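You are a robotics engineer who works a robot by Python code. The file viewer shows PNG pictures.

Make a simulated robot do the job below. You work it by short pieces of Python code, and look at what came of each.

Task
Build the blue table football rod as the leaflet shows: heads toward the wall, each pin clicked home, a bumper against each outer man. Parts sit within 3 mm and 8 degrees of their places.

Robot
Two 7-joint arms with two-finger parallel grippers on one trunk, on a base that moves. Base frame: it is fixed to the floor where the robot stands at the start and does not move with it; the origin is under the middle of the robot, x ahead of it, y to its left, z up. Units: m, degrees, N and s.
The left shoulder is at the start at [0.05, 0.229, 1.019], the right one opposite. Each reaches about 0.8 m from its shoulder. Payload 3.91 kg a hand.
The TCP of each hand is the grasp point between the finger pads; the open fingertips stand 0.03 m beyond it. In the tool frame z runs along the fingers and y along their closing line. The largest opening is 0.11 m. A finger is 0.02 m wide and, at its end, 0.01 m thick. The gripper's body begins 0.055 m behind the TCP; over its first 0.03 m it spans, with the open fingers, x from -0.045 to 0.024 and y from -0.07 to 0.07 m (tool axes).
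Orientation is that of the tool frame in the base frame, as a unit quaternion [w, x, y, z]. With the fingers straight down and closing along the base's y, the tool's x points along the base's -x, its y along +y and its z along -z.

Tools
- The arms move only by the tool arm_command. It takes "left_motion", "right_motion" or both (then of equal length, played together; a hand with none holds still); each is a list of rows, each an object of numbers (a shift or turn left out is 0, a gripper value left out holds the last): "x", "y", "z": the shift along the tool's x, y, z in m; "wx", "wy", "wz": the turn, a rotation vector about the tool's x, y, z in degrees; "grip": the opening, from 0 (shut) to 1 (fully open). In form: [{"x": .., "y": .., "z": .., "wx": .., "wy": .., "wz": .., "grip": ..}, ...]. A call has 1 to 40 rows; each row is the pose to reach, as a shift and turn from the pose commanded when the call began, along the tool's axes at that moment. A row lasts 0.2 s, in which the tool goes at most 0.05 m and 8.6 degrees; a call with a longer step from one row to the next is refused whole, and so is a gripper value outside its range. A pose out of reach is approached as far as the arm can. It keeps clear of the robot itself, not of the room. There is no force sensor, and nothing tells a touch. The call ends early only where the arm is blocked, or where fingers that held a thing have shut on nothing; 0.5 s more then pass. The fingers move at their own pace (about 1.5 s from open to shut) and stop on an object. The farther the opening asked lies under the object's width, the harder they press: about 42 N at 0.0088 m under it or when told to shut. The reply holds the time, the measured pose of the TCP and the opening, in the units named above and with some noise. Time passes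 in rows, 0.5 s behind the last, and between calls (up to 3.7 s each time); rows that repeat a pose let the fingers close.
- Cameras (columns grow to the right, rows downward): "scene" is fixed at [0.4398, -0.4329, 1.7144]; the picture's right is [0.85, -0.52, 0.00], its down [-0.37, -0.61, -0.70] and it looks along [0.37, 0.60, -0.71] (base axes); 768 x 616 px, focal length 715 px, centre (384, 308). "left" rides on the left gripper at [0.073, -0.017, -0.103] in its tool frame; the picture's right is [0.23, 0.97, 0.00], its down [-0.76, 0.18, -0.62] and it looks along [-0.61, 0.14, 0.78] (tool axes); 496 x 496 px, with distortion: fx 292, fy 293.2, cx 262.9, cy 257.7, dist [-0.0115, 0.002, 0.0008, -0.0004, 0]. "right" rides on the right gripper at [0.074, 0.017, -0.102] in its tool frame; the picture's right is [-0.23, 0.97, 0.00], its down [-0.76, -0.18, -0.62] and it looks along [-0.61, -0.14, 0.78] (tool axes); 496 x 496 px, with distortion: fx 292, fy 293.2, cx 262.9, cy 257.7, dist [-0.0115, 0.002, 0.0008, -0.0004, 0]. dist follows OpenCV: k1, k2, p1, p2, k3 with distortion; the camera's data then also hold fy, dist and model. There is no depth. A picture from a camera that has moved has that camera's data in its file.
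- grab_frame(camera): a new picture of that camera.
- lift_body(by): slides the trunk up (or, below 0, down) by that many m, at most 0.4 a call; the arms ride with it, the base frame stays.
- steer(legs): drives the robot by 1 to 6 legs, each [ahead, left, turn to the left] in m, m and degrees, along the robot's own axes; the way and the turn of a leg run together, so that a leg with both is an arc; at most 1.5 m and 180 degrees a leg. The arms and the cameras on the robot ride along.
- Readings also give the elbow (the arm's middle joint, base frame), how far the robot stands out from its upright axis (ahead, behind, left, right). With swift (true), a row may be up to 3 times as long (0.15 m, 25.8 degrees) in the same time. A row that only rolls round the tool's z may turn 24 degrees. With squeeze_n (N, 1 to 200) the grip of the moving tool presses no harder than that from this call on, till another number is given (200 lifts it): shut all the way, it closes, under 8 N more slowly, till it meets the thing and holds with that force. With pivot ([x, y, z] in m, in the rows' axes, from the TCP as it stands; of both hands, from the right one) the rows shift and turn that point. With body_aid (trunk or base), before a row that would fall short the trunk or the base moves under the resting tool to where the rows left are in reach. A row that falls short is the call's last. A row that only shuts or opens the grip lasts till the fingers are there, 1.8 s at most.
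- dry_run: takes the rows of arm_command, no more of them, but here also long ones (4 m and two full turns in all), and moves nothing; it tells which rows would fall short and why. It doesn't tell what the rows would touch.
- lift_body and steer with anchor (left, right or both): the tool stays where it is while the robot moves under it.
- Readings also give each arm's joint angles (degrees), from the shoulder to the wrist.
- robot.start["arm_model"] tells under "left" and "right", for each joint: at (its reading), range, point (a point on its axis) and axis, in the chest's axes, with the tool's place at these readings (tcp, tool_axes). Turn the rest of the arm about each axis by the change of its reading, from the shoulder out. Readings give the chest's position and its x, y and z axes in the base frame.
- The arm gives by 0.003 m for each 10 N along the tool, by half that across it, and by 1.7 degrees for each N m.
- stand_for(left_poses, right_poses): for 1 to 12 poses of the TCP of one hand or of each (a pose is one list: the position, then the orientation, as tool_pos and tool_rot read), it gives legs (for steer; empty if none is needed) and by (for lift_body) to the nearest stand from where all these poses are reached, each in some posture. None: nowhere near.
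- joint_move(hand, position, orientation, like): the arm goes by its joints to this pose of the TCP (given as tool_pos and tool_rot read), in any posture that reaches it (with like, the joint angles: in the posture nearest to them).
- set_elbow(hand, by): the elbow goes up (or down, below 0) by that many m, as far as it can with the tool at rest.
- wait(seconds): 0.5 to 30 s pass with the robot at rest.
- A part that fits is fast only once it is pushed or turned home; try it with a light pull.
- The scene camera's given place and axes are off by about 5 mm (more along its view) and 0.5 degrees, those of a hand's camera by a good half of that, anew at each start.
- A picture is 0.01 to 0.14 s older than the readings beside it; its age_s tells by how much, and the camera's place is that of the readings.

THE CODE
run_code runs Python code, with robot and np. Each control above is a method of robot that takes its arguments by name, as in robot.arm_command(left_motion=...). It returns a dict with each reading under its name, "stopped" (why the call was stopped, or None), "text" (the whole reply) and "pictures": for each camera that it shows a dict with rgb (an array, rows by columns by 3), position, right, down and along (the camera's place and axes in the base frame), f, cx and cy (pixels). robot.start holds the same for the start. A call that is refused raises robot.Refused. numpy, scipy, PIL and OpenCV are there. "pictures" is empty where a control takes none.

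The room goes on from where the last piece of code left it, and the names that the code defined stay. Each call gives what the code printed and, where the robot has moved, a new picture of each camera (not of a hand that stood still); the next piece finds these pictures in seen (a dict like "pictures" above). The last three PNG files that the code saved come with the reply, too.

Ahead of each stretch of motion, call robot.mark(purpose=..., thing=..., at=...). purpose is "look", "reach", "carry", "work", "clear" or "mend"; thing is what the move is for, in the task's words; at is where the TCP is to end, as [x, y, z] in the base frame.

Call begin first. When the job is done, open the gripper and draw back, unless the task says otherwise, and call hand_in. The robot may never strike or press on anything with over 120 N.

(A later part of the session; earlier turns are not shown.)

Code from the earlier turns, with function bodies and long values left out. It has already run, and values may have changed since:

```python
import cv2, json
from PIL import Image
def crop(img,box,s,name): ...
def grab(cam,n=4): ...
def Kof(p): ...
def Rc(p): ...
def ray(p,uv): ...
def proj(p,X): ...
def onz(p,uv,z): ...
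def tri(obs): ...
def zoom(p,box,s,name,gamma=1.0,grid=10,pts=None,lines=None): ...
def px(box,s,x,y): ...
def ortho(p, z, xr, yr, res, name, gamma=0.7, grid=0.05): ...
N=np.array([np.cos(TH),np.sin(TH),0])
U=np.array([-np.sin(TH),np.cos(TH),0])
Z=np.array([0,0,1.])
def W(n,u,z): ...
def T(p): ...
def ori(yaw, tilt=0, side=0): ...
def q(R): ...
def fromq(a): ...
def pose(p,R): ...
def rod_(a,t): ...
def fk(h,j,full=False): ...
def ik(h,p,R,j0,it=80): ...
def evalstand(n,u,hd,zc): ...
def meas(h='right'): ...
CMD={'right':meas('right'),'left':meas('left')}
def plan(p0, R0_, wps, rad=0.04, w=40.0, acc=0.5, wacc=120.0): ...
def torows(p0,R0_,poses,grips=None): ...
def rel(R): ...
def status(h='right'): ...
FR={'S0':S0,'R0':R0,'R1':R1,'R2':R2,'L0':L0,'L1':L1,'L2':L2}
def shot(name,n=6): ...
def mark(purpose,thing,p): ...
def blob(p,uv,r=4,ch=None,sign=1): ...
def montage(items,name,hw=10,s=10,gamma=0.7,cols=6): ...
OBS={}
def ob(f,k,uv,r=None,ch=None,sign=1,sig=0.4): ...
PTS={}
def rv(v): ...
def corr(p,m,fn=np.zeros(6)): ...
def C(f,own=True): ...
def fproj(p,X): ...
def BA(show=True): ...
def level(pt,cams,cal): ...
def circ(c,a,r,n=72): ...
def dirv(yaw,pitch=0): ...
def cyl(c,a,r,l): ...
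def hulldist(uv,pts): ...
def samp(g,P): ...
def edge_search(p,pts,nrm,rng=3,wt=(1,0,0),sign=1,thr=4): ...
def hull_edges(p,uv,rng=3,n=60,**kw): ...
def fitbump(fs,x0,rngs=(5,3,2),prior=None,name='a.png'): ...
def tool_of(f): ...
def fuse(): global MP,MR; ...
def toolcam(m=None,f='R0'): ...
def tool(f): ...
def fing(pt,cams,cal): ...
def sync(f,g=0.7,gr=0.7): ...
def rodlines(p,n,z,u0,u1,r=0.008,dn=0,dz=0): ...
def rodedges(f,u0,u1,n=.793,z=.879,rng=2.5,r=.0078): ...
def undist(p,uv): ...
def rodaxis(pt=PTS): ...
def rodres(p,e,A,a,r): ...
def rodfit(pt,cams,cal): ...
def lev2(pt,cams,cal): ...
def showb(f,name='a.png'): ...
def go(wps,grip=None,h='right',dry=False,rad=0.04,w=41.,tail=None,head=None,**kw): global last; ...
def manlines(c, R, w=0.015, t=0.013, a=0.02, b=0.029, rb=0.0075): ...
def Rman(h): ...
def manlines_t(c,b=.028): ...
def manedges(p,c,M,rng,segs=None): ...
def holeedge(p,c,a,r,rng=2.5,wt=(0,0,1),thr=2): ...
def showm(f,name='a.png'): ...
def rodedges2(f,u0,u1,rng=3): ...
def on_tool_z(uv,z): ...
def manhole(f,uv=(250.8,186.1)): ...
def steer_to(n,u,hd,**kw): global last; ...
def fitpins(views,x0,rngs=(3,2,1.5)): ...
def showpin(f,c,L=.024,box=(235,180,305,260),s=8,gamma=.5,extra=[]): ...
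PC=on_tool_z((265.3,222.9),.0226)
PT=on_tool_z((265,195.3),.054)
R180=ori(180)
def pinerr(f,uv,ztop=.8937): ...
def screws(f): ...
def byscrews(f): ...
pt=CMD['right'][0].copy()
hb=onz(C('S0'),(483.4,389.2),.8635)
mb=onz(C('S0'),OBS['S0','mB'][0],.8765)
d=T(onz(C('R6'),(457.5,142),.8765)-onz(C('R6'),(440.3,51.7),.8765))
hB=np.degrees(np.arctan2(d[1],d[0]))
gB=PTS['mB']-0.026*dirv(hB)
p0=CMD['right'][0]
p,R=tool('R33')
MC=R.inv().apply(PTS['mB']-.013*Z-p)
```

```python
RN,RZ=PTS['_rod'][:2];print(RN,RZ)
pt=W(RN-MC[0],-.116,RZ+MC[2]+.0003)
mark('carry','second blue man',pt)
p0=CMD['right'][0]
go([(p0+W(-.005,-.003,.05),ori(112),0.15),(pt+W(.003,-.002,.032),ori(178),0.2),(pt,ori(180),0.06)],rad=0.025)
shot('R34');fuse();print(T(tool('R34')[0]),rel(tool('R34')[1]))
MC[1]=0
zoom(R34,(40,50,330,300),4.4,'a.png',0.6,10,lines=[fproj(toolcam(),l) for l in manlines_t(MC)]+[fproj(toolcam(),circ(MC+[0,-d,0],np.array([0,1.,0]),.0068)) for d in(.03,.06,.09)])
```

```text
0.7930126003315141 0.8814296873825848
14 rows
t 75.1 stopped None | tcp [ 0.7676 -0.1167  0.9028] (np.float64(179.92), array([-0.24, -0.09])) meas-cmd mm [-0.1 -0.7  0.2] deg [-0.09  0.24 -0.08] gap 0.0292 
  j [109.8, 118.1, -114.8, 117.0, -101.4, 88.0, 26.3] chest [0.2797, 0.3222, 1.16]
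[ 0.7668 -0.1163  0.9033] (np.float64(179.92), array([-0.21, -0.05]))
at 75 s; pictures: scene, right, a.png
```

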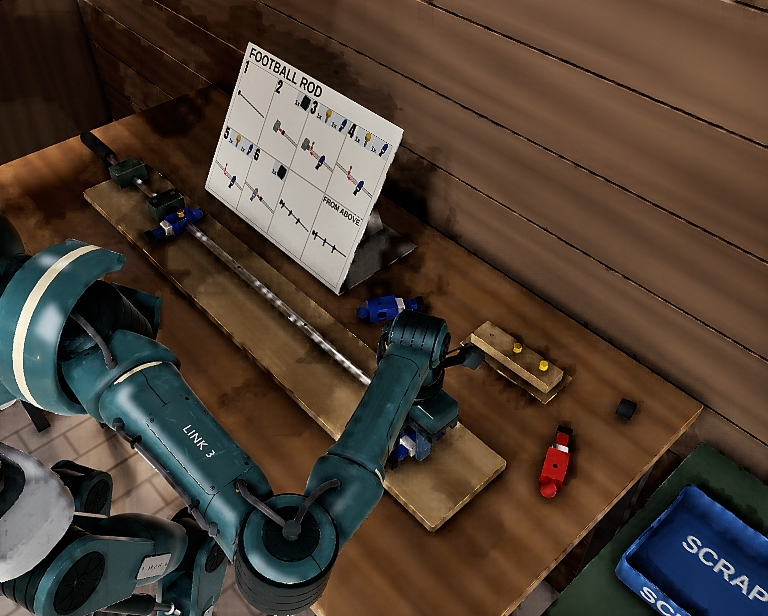

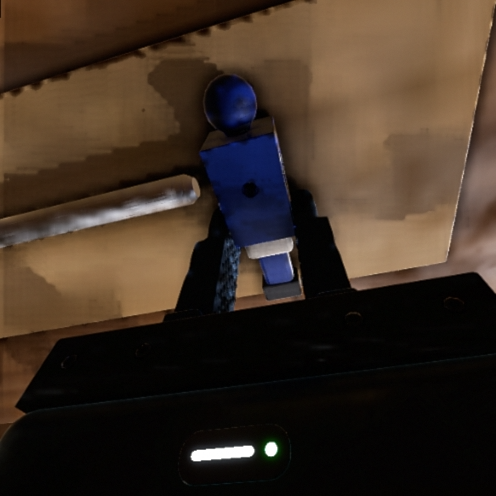

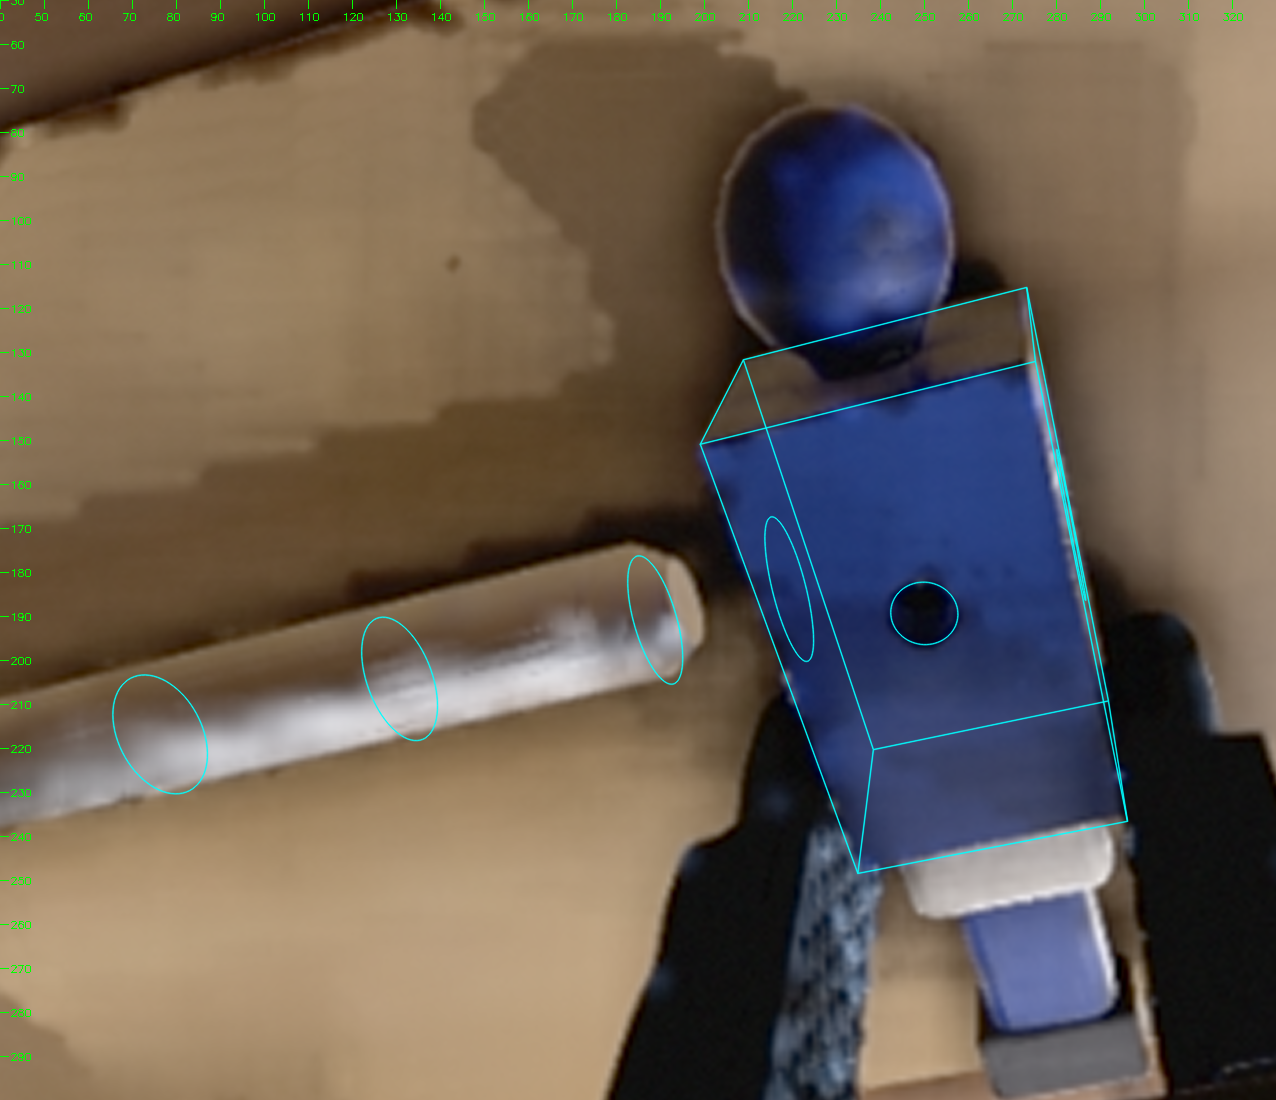

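```python
p0=CMD['right'][0]
pt=p0+W(.0008,.048,-.0005)
mark('work','second blue man',pt)
go([(p0+W(.0008,.006,-.0005),ori(179.5),0.03,0),(pt,ori(179.5),0.035)])
shot('R35');fuse();print(T(tool('R35')[0]),rel(tool('R35')[1]));showm('R35')
```

```text
8 rows
t 77.1 stopped None | tcp [ 0.7678 -0.0663  0.9038] (np.float64(179.23), array([-0.24, -0.09])) meas-cmd mm [-0.7  1.7  1.7] deg [-0.09  0.24 -0.27] gap 0.0292 
  j [110.8, 113.0, -118.3, 122.2, -101.6, 86.9, 37.2] chest [0.2797, 0.3223, 1.1599]
[ 0.7682 -0.0668  0.9032] (np.float64(179.26), array([-0.27, -0.08]))
at 77 s; pictures: scene, right, a.png
```

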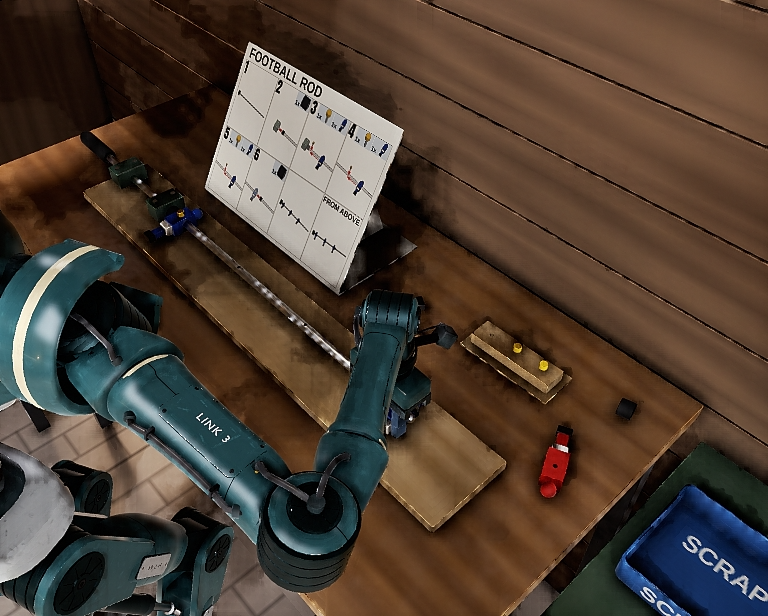

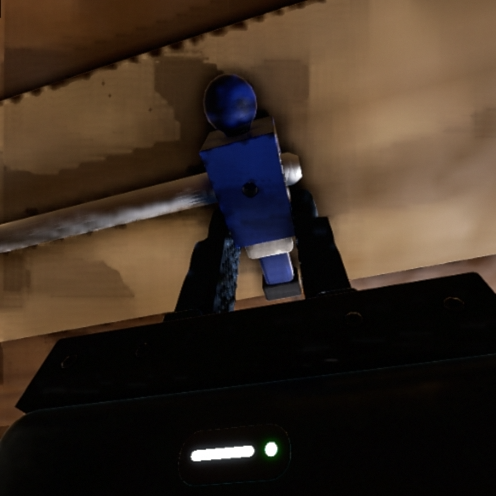

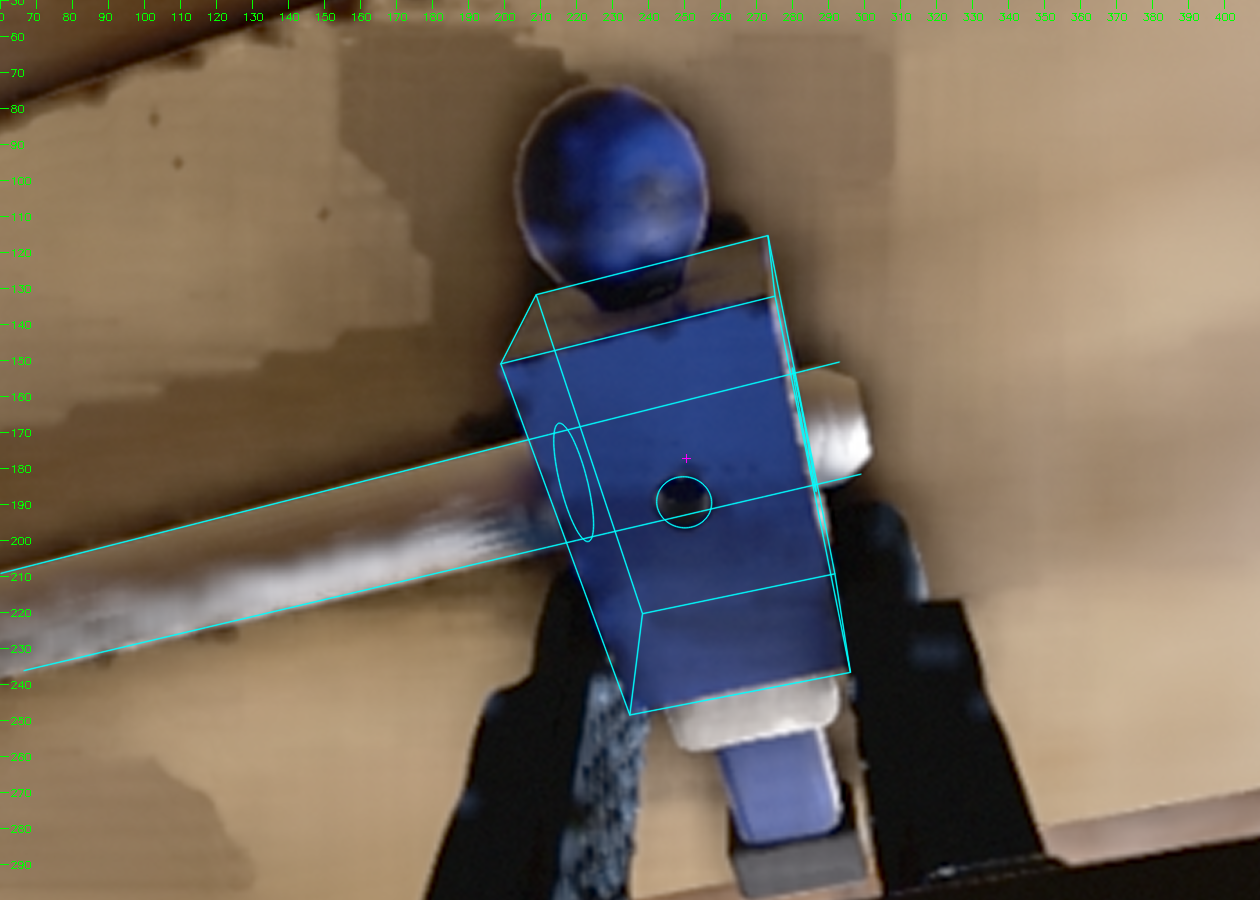

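```python
c=T(CMD['right'][0])
mark('work','second blue man',W(c[0],.340,c[2]))
go([(W(c[0]-.0002,.305,c[2]),ori(179.6),0.10)])
shot('R36',10);fuse();print(T(tool('R36')[0]),rel(tool('R36')[1]));showm('R36')
zoom(R36,(160,170,270,220),12,'b.png',.6,5)
```

```text
20 rows
t 81.5 stopped None | tcp [0.7663 0.3053 0.9024] (np.float64(179.23), array([-0.01, -0.11])) meas-cmd mm [-2.   0.3  0.3] deg [-0.11  0.01 -0.37] gap 0.0292 
  j [98.5, 38.3, -113.4, 111.9, -90.4, 70.9, 98.0] chest [0.2799, 0.3212, 1.1615]
[0.767  0.3052 0.9022] (np.float64(179.24), array([ 0.  , -0.12]))
at 82 s; pictures: scene, right, a.png, b.png
```

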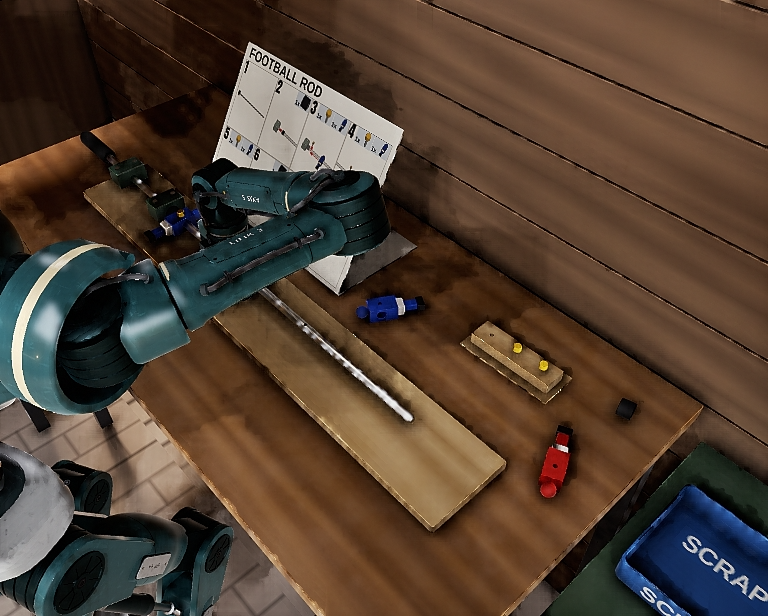

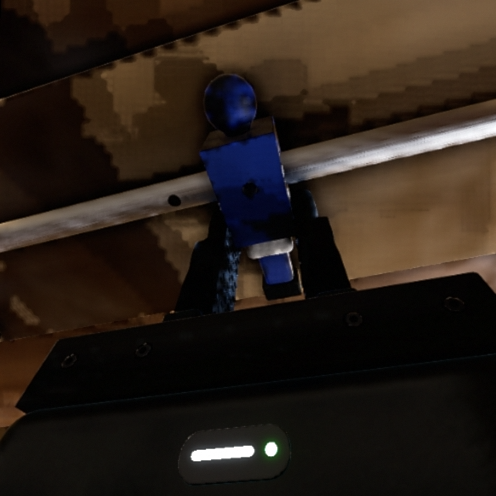

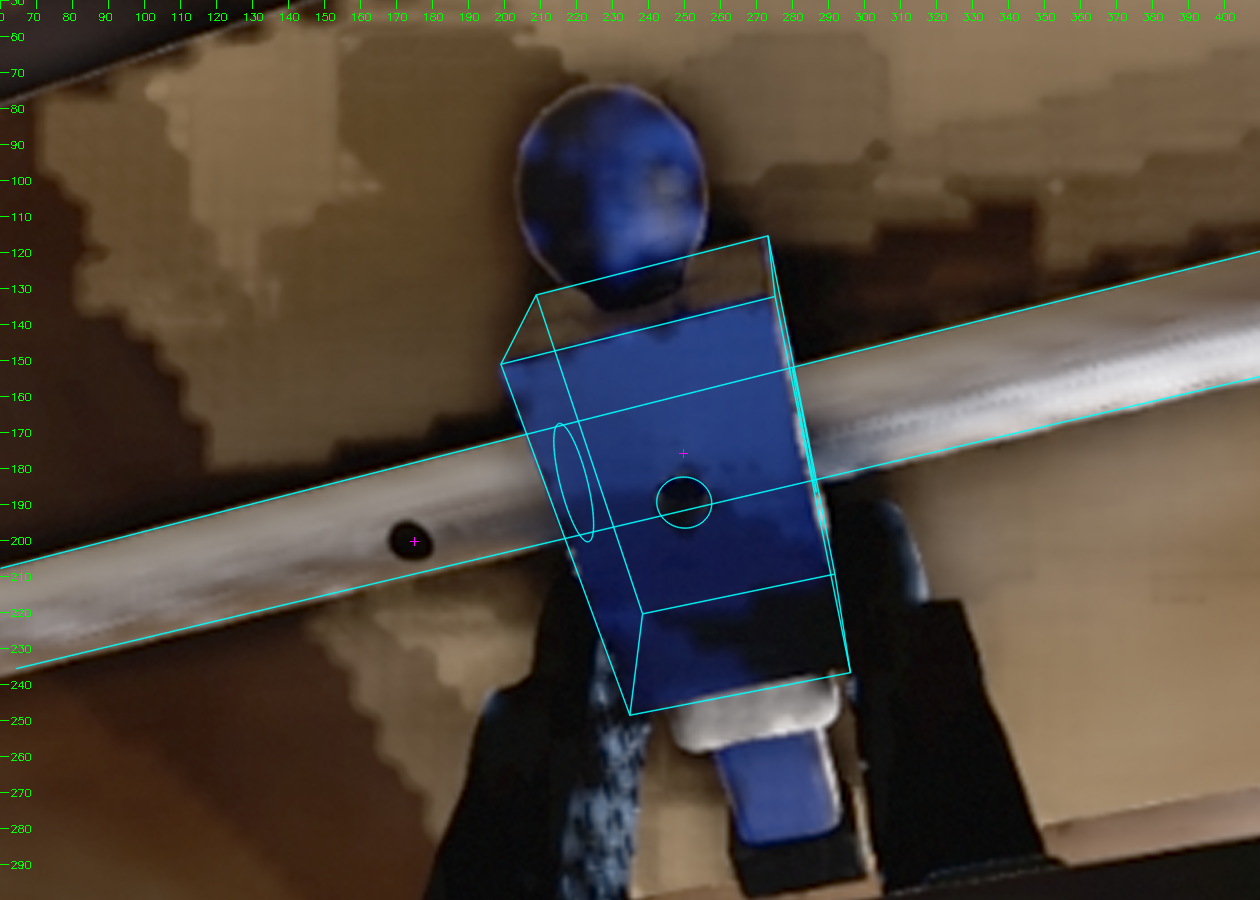

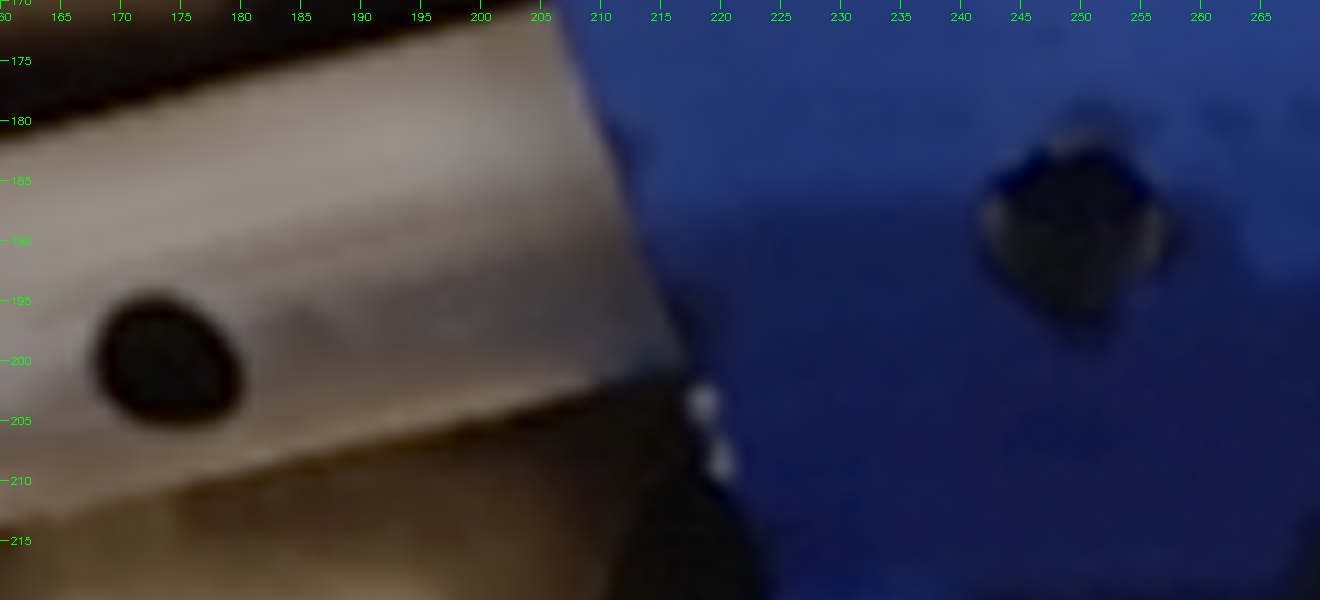

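```python
uvh=ob('R36','h2',(173.9,200.1),9);print(uvh)
UVM=(249.7,189.2)
mh=manhole('R36',UVM);h=onz(C('R36'),uvh,mh[2]-.0062-.0002);print(T(mh),T(h));du=T(h-mh)[1];print(du)
pt=CMD['right'][0]+du*U
mark('work','second blue man',pt)
go([(pt,ori(179.6),0.04)])
shot('R37',16);fuse();print(T(manhole('R37',UVM)))
a=ortho(C('R36'),.866,(.80,.85),(.22,.36),.00012,None,.6,.01);b=ortho(C('R37'),.866,(.80,.85),(.22,.36),.00012,None,.6,.01)
Image.fromarray(np.vstack([a,b])).save('b.png')
zoom(R37,(229,168,271,210),20,'a.png',0.4,5,lines=[fproj(C('R37'),circ(h,Z,.003))])
```

```text
(np.float64(174.01), np.float64(200.57))
[0.7925 0.3049 0.8944] [0.7928 0.3408 0.888 ]
0.035848340522320145
5 rows
t 83.0 stopped None | tcp [0.7669 0.3422 0.9026] (np.float64(179.23), array([0., 0.])) meas-cmd mm [-1.3  1.3  0.5] deg [ 0.    0.   -0.37] gap 0.0292 
  j [97.1, 31.7, -111.5, 106.0, -88.9, 71.4, 98.8] chest [0.2801, 0.3212, 1.1614]
[0.7927 0.3422 0.8942]
at 83 s; pictures: scene, right, b.png, a.png
```

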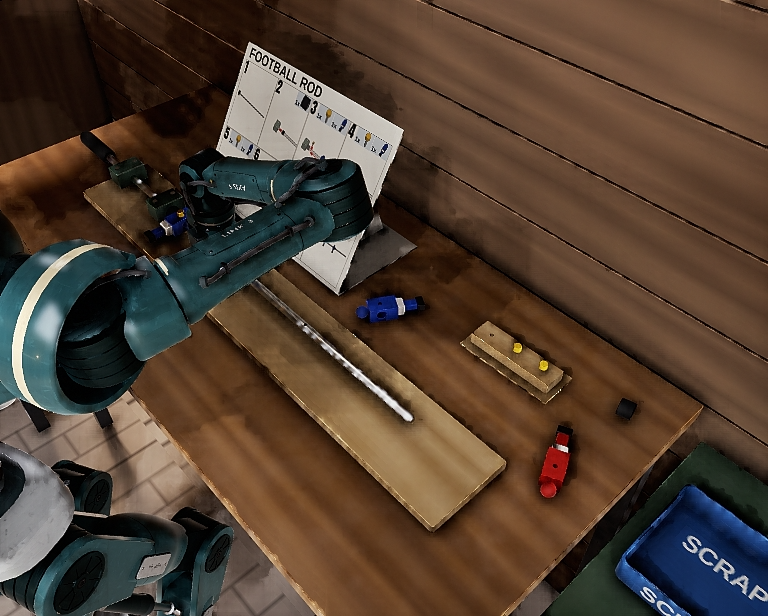

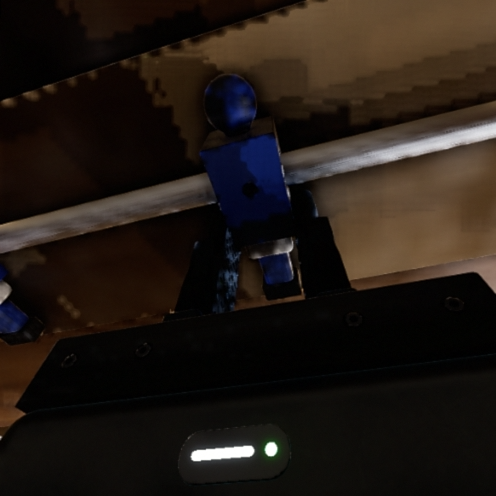

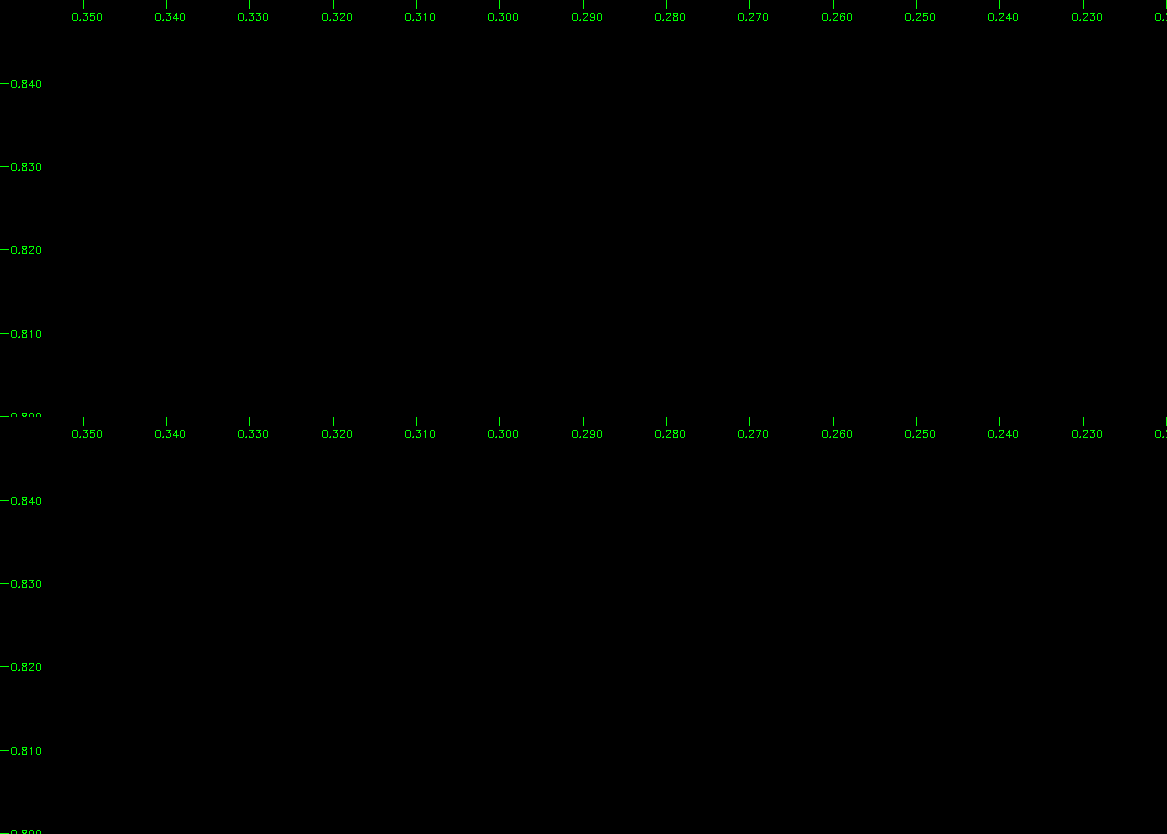

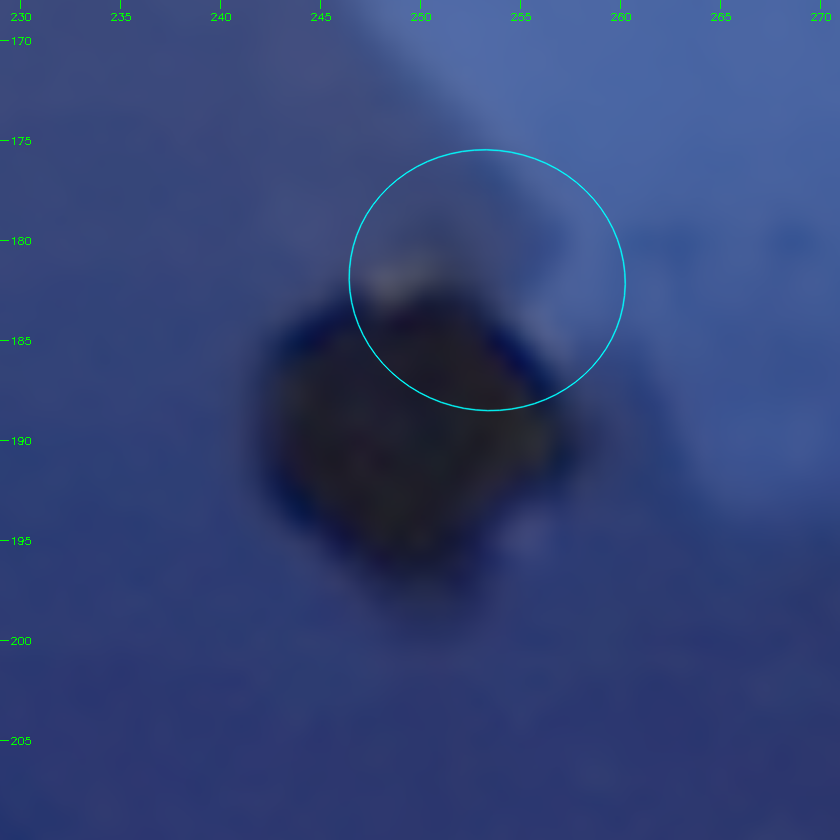

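```python
def orthoT(f,z,nr,ur,res,gamma=.6,grid=.01):
    p=dict(C(f));M=np.array([N,U,Z])
    for k in['position','right','down','along']: p[k]=M@p[k]
    return ortho(p,z,nr,ur,res,None,gamma,grid)
def fkpos(f):
    r=FR[f]['r'];P,RR=fk('right',r['right_joint angles']);A=np.array(r['chest axes']).T;return T(A@P+r['chest position'])
for f in['R17','R18','R19','R34','R35','R36','R37']: print(f,fkpos(f),T(tool(f)[0]),T(FR[f]['cmd'][0]))
Image.fromarray(np.vstack([orthoT(f,.866,(.80,.87),(.22,.42),.00016) for f in['R36','R37']])).save('b.png')
Image.fromarray(np.vstack([orthoT(f,.866,(.69,.785),(.19,.46),.0002) for f in['R36','R37']])).save('a.png')
```

```text
R17 [0.7664 0.4864 0.9034] [0.7668 0.4868 0.9046] [0.7664 0.487  0.9031]
R18 [0.767  0.5253 0.903 ] [0.767  0.5264 0.9032] [0.7666 0.5257 0.9031]
R19 [0.7674 0.5264 0.9012] [0.7681 0.5265 0.9026] [0.7666 0.5257 0.9031]
R34 [ 0.7667 -0.1159  0.9028] [ 0.7668 -0.1163  0.9033] [ 0.7677 -0.116   0.9026]
R35 [ 0.7681 -0.0669  0.9024] [ 0.7682 -0.0668  0.9032] [ 0.7685 -0.068   0.9021]
R36 [0.7669 0.3037 0.9023] [0.767  0.3052 0.9022] [0.7683 0.305  0.9021]
R37 [0.7681 0.3407 0.9021] [0.7672 0.3425 0.9021] [0.7683 0.3408 0.9021]
at 83 s; pictures: b.png, a.png
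```

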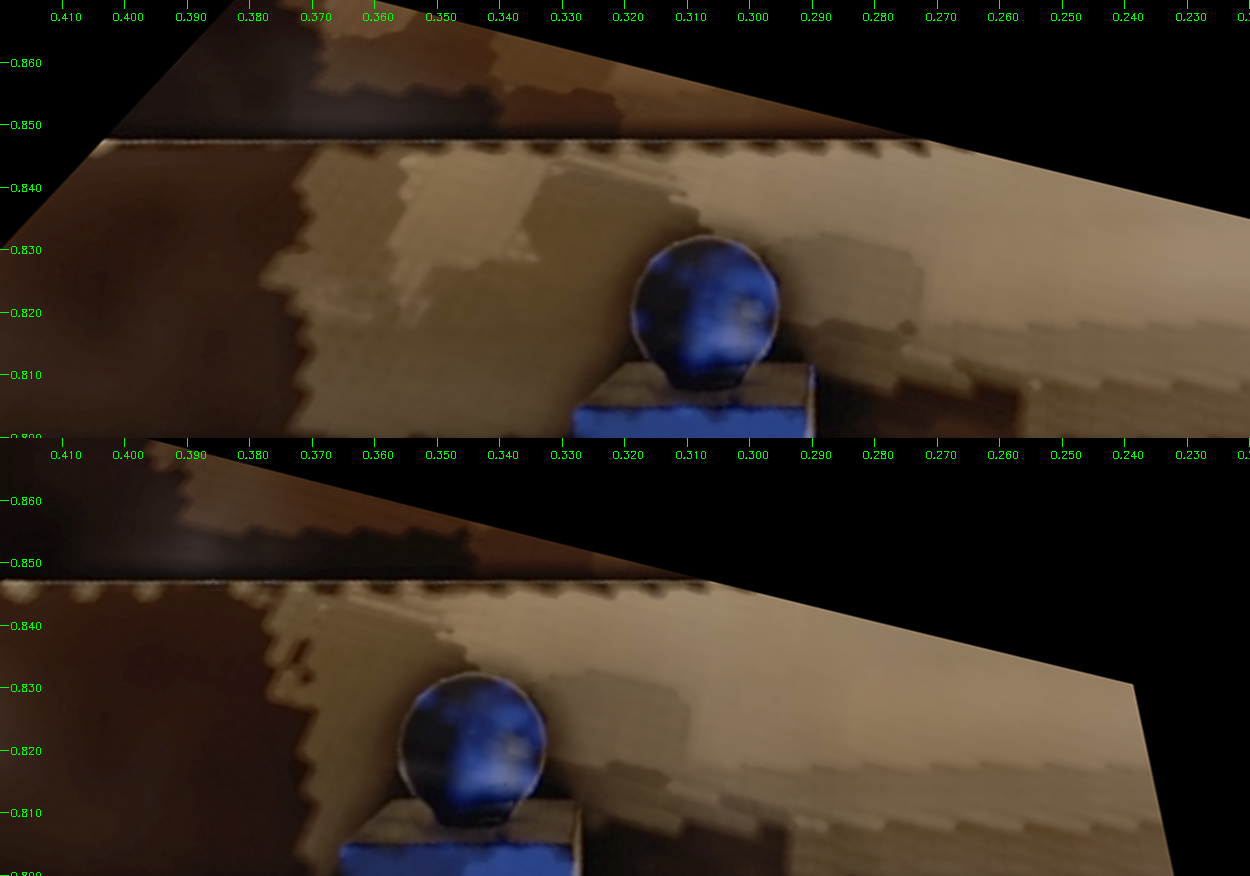

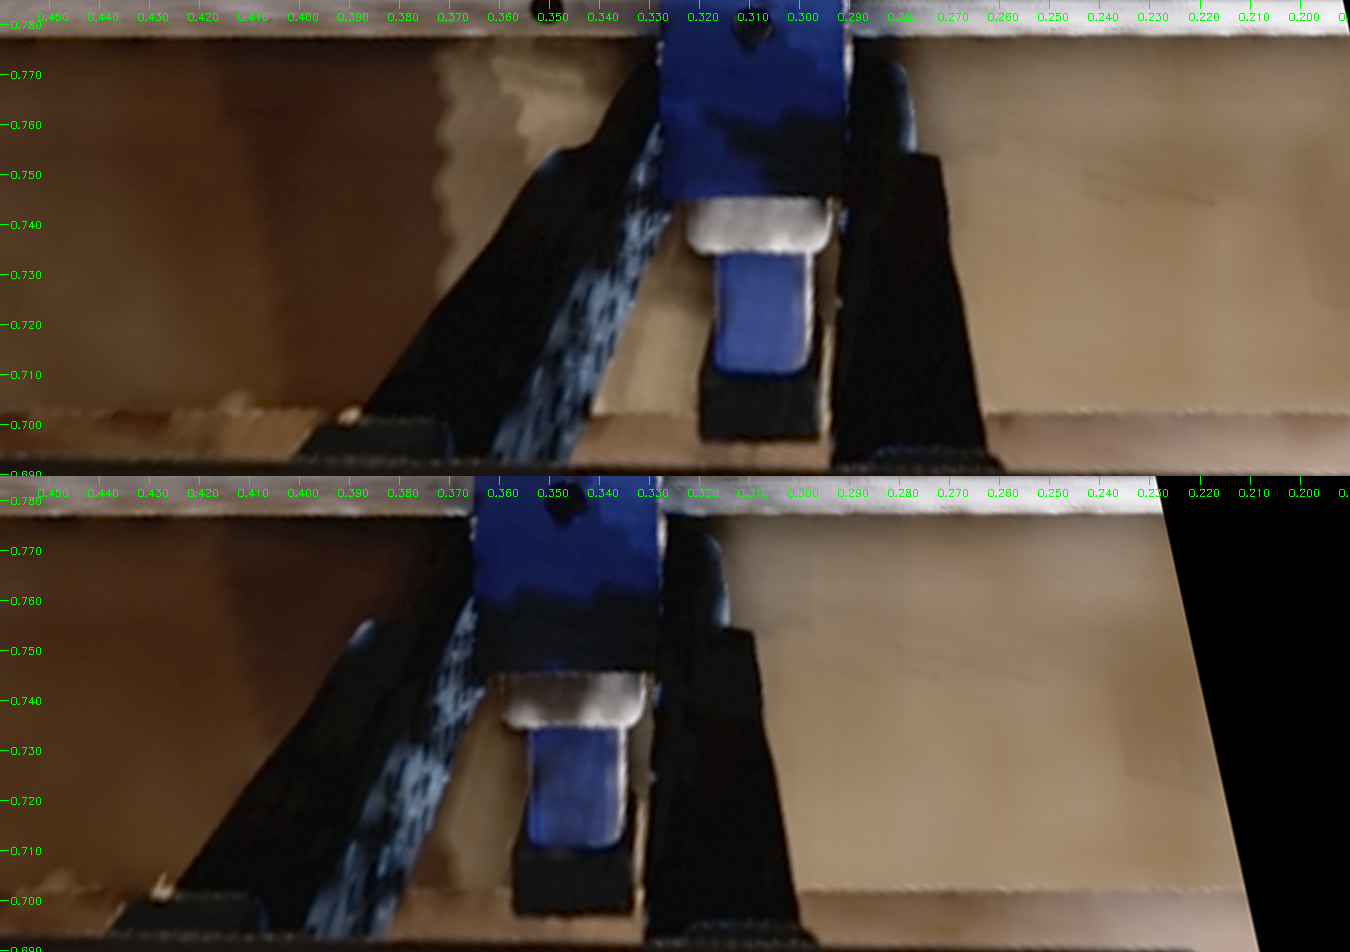

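```python
def shift(fa,fb,z,nr,ur,res=.0001,m=.003):
    g=lambda im:(lambda x:cv2.GaussianBlur(x,(0,0),3)-cv2.GaussianBlur(x,(0,0),20))(im.astype(np.float32).mean(2))
    A=g(orthoT(fa,z,(nr[0]-m,nr[1]+m),(ur[0]-m,ur[1]+m),res,.6,10));B=g(orthoT(fb,z,(nr[0]-m,nr[1]+m),(ur[0]-m,ur[1]+m),res,.6,10));k=int(round(m/res))
    r=cv2.matchTemplate(B,A[k:-k,k:-k],cv2.TM_CCOEFF_NORMED);i,j=np.unravel_index(r.argmax(),r.shape)
    return round(-(i-k)*res*1e3,2),round(-(j-k)*res*1e3,2),round(float(r.max()),2)  # where a fixed thing appears in fb minus in fa (n,u mm)
regs=[((.803,.817),(.365,.378)),((.806,.82),(.237,.252))]
print([shift('R36','R37',.866,*r) for r in regs])
pt=CMD['right'][0]+W(-.0005,-.0010,0)
mark('work','second blue man',pt)
go([(pt,ori(179.6),0.02)])
shot('R38',16);fuse();print(T(manhole('R38',UVM)),fkpos('R38'))
print([shift('R36','R38',.866,*r) for r in regs],[shift('R37','R38',.866,*r) for r in regs],shift('R37','R38',.885,(.72,.75),(.50,.53)))
zoom(R38,(229,168,271,210),20,'a.png',0.3,5,lines=[fproj(C('R38'),circ(h,Z,.003))])
```

```text
[(np.float64(3.0), np.float64(-0.5), 0.75), (np.float64(-0.9), np.float64(2.2), 0.84)]
1 rows
t 83.3 stopped None | tcp [0.7682 0.3411 0.9015] (np.float64(179.34), array([-0.11,  0.01])) meas-cmd mm [ 0.5  1.2 -0.6] deg [ 0.01  0.11 -0.26] gap 0.0292 
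  j [97.1, 31.9, -111.5, 106.2, -88.9, 71.4, 98.6] chest [0.2802, 0.3214, 1.1614]
[0.7933 0.3407 0.894 ] [0.7678 0.3399 0.9021]
[(np.float64(2.4), np.float64(-1.3), 0.8), (np.float64(0.3), np.float64(3.0), 0.91)] [(np.float64(-1.4), np.float64(-0.5), 0.67), (np.float64(0.8), np.float64(-1.3), 0.87)] (np.float64(0.8), np.float64(-1.8), 0.82)
at 83 s; pictures: scene, a.png
```

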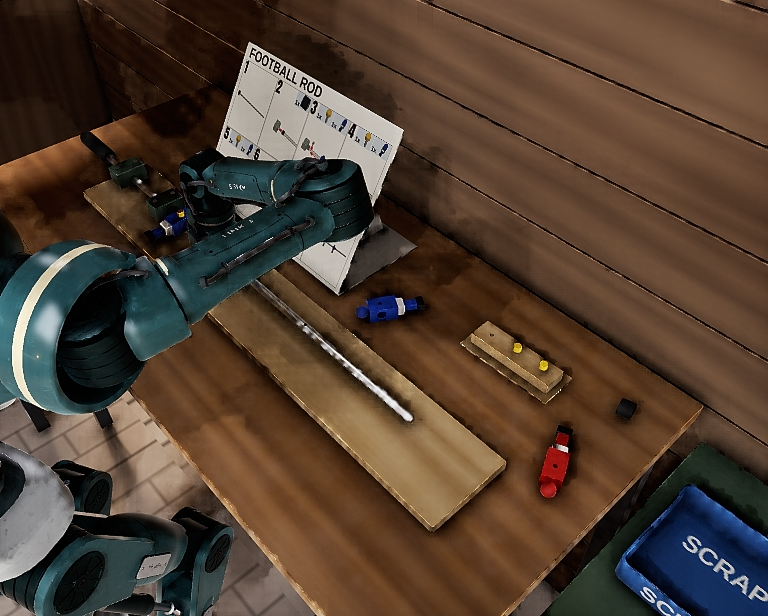

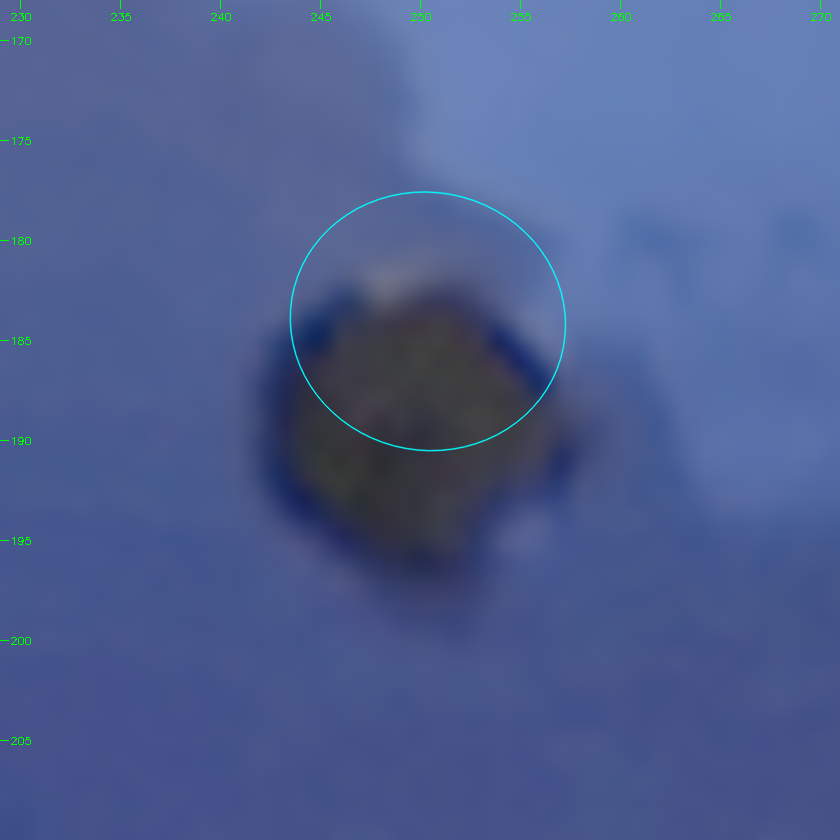

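```python
def pshift(fa,fb,box,m=4,s=8):
    x0,y0,x1,y1=box;g=lambda f:zoom(FR[f],(x0-m,y0-m,x1+m,y1+m),s,None,.6,0).astype(np.float32)
    A=g(fa);B=g(fb);k=m*s;r=cv2.matchTemplate(B,A[k:-k,k:-k],cv2.TM_CCOEFF_NORMED);i,j=np.unravel_index(r.argmax(),r.shape);return (j-k)/s,(i-k)/s,round(float(r.max()),3)
print(pshift('R37','R38',(4,275,40,345)),pshift('R37','R38',(400,105,480,160)),pshift('R37','R38',(100,30,170,110)),pshift('R37','R38',(170,5,280,50)))
X=onz(C('R37'),(15,315),.888);print(T(X),fproj(C('R37'),np.array([X+.001*U,X+.001*N,X+.001*Z]))-fproj(C('R37'),X))
Image.fromarray(np.hstack([zoom(FR[f],(0,245,55,355),8,None,.45,10) for f in['R36','R37','R38']])).save('a.png')
shot('L3',12);uv=fproj(C('L3'),PTS['h2'])[0];print(uv)
zoom(L3,(0,20,180,190),6,'b.png',.6,10,pts=[uv])
```

```text
(np.float64(-0.875), np.float64(-0.5), 0.964) (np.float64(-0.625), np.float64(0.0), 0.998) (np.float64(0.25), np.float64(-1.0), 0.933) (np.float64(-0.5), np.float64(-0.625), 0.978)
[0.7449 0.5078 0.888 ] [[-1.3333  0.2577]
 [-1.2089 -1.0367]
 [-1.0618  1.2534]]
[36.467  95.2046]
at 83 s; pictures: a.png, b.png
```

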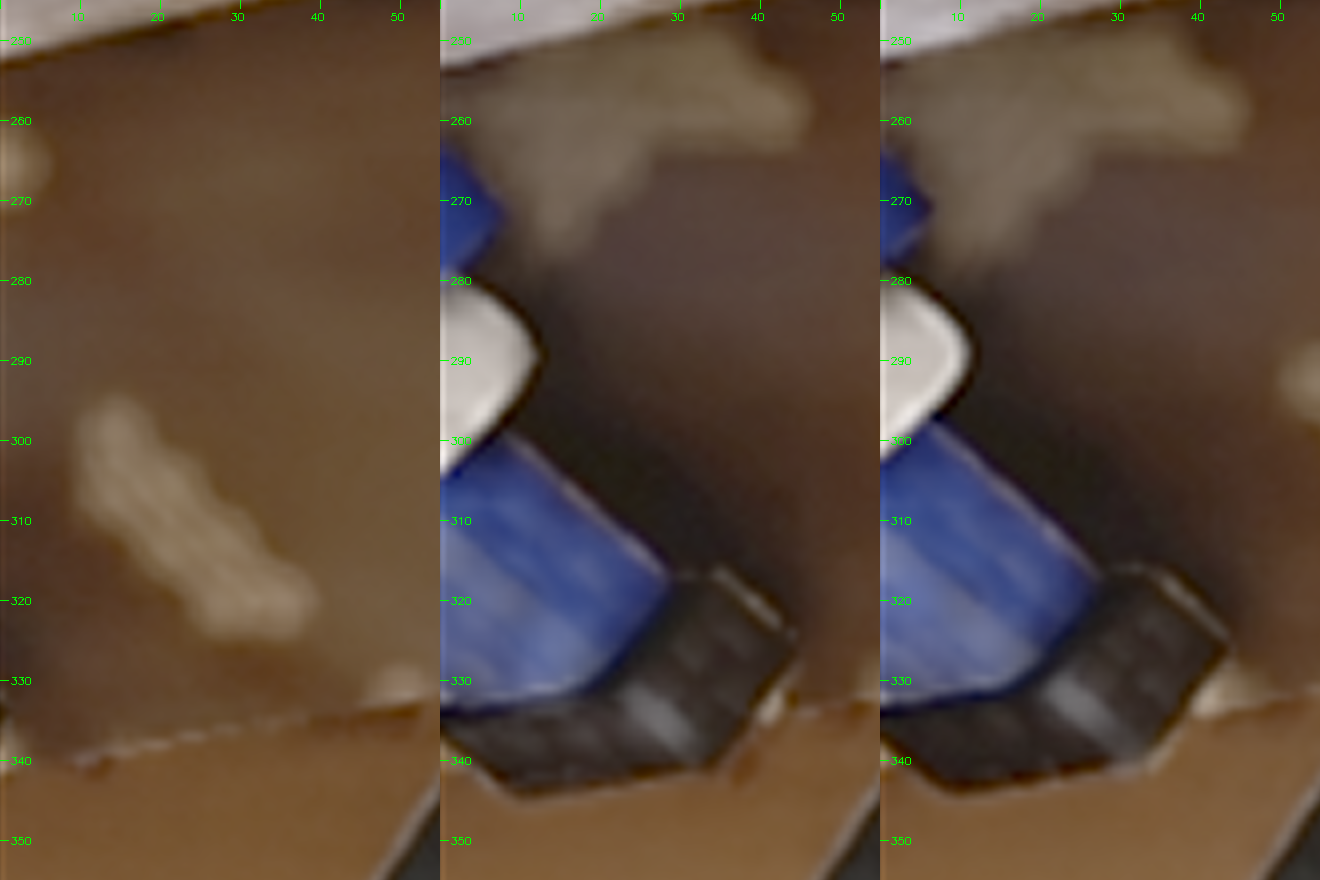

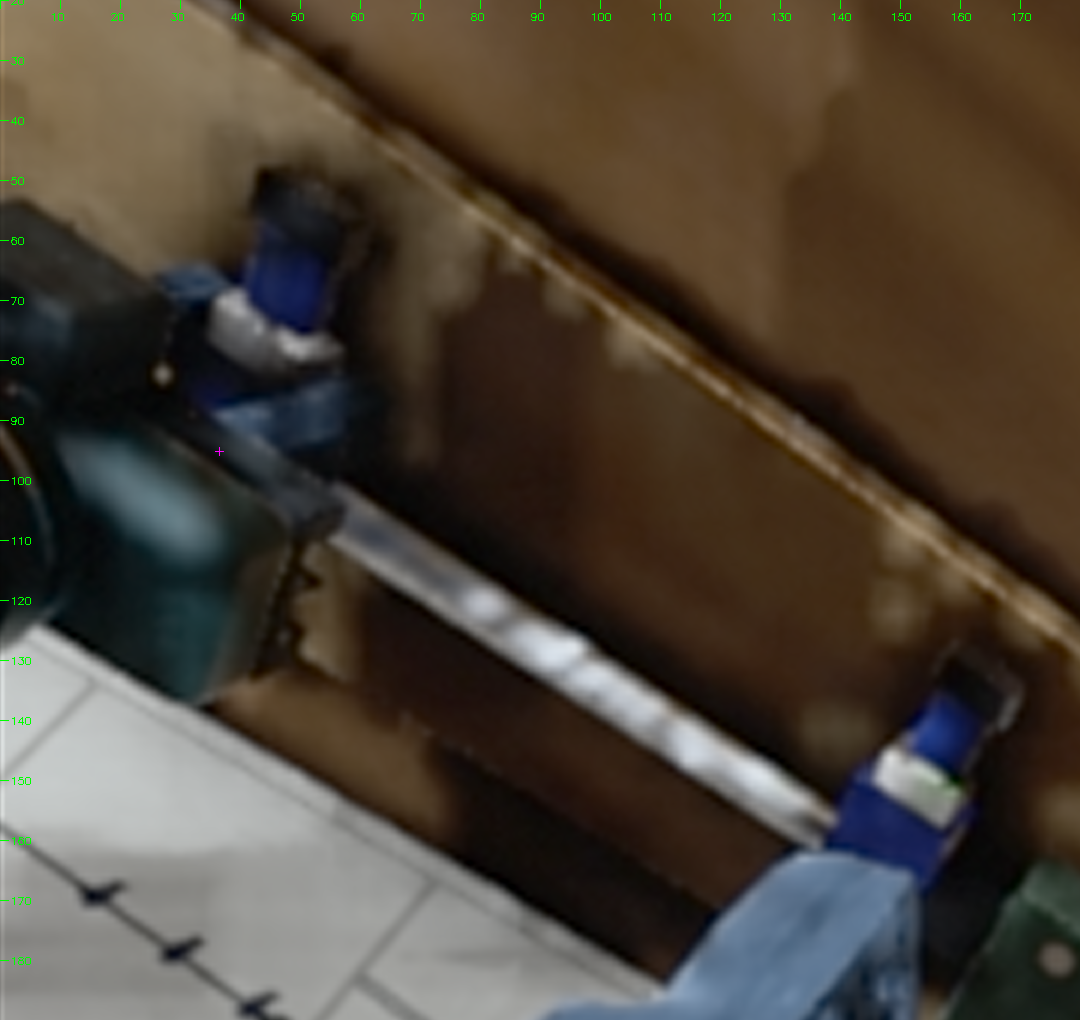

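```python
pt=CMD['right'][0]+W(0,-.0008,0)
mark('work','second blue man',pt)
go([(pt,ori(179.6),0.02)])
shot('R39',16);fuse();print(T(manhole('R39',UVM)),fkpos('R39'))
print(pshift('R38','R39',(4,275,40,345)),pshift('R38','R39',(170,5,280,50)),pshift('R38','R39',(5,215,60,260)))
```

```text
1 rows
t 83.8 stopped None | tcp [0.7691 0.3406 0.9034] (np.float64(179.23), array([-0.11,  0.01])) meas-cmd mm [1.3 1.6 1.3] deg [ 0.01  0.11 -0.37] gap 0.0292 
  j [97.1, 32.2, -111.5, 106.4, -88.9, 71.4, 98.6] chest [0.2802, 0.3213, 1.1614]
[0.7936 0.3399 0.8956] [0.7678 0.3383 0.9021]
(np.float64(-2.5), np.float64(0.375), 0.956) (np.float64(0.375), np.float64(0.125), 0.972) (np.float64(0.5), np.float64(0.25), 0.983)
at 84 s; pictures: scene
```

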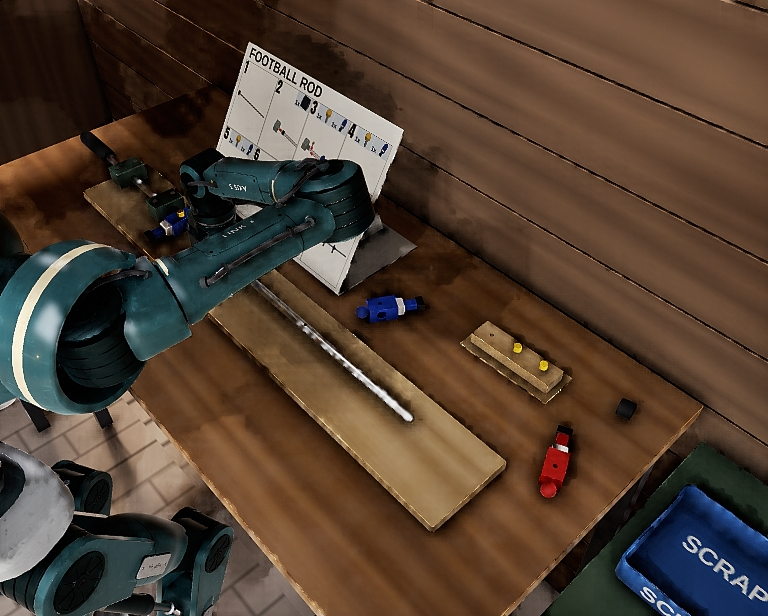

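```python
shot('R39',40);fuse()
def enh(f,box=(236,176,264,204),s=15,top=40):
    p=dict(FR[f]);p['rgb']=np.clip(p['rgb']*255/top,0,255);return zoom(p,box,s,None,.7,5)
Image.fromarray(np.vstack([np.hstack([enh(f,top=14) for f in['R37','R38','R39']]),np.hstack([enh('R36',top=40),enh('R35',top=40),enh('R34',top=30)])])).save('a.png')
shot('L4',12);print(pshift('L3','L4',(35,45,62,85)),fproj(C('L3'),np.array([W(.745,.341,.888)]))-fproj(C('L3'),W(.745,.340,.888)))
Image.fromarray(np.hstack([zoom(FR[f],(0,245,55,355),8,None,.45,10) for f in['R37','R38','R39']])).save('b.png')
```

```text
(np.float64(-0.75), np.float64(-0.5), 0.905) [[0.698  0.4761]]
at 84 s; pictures: a.png, b.png
```

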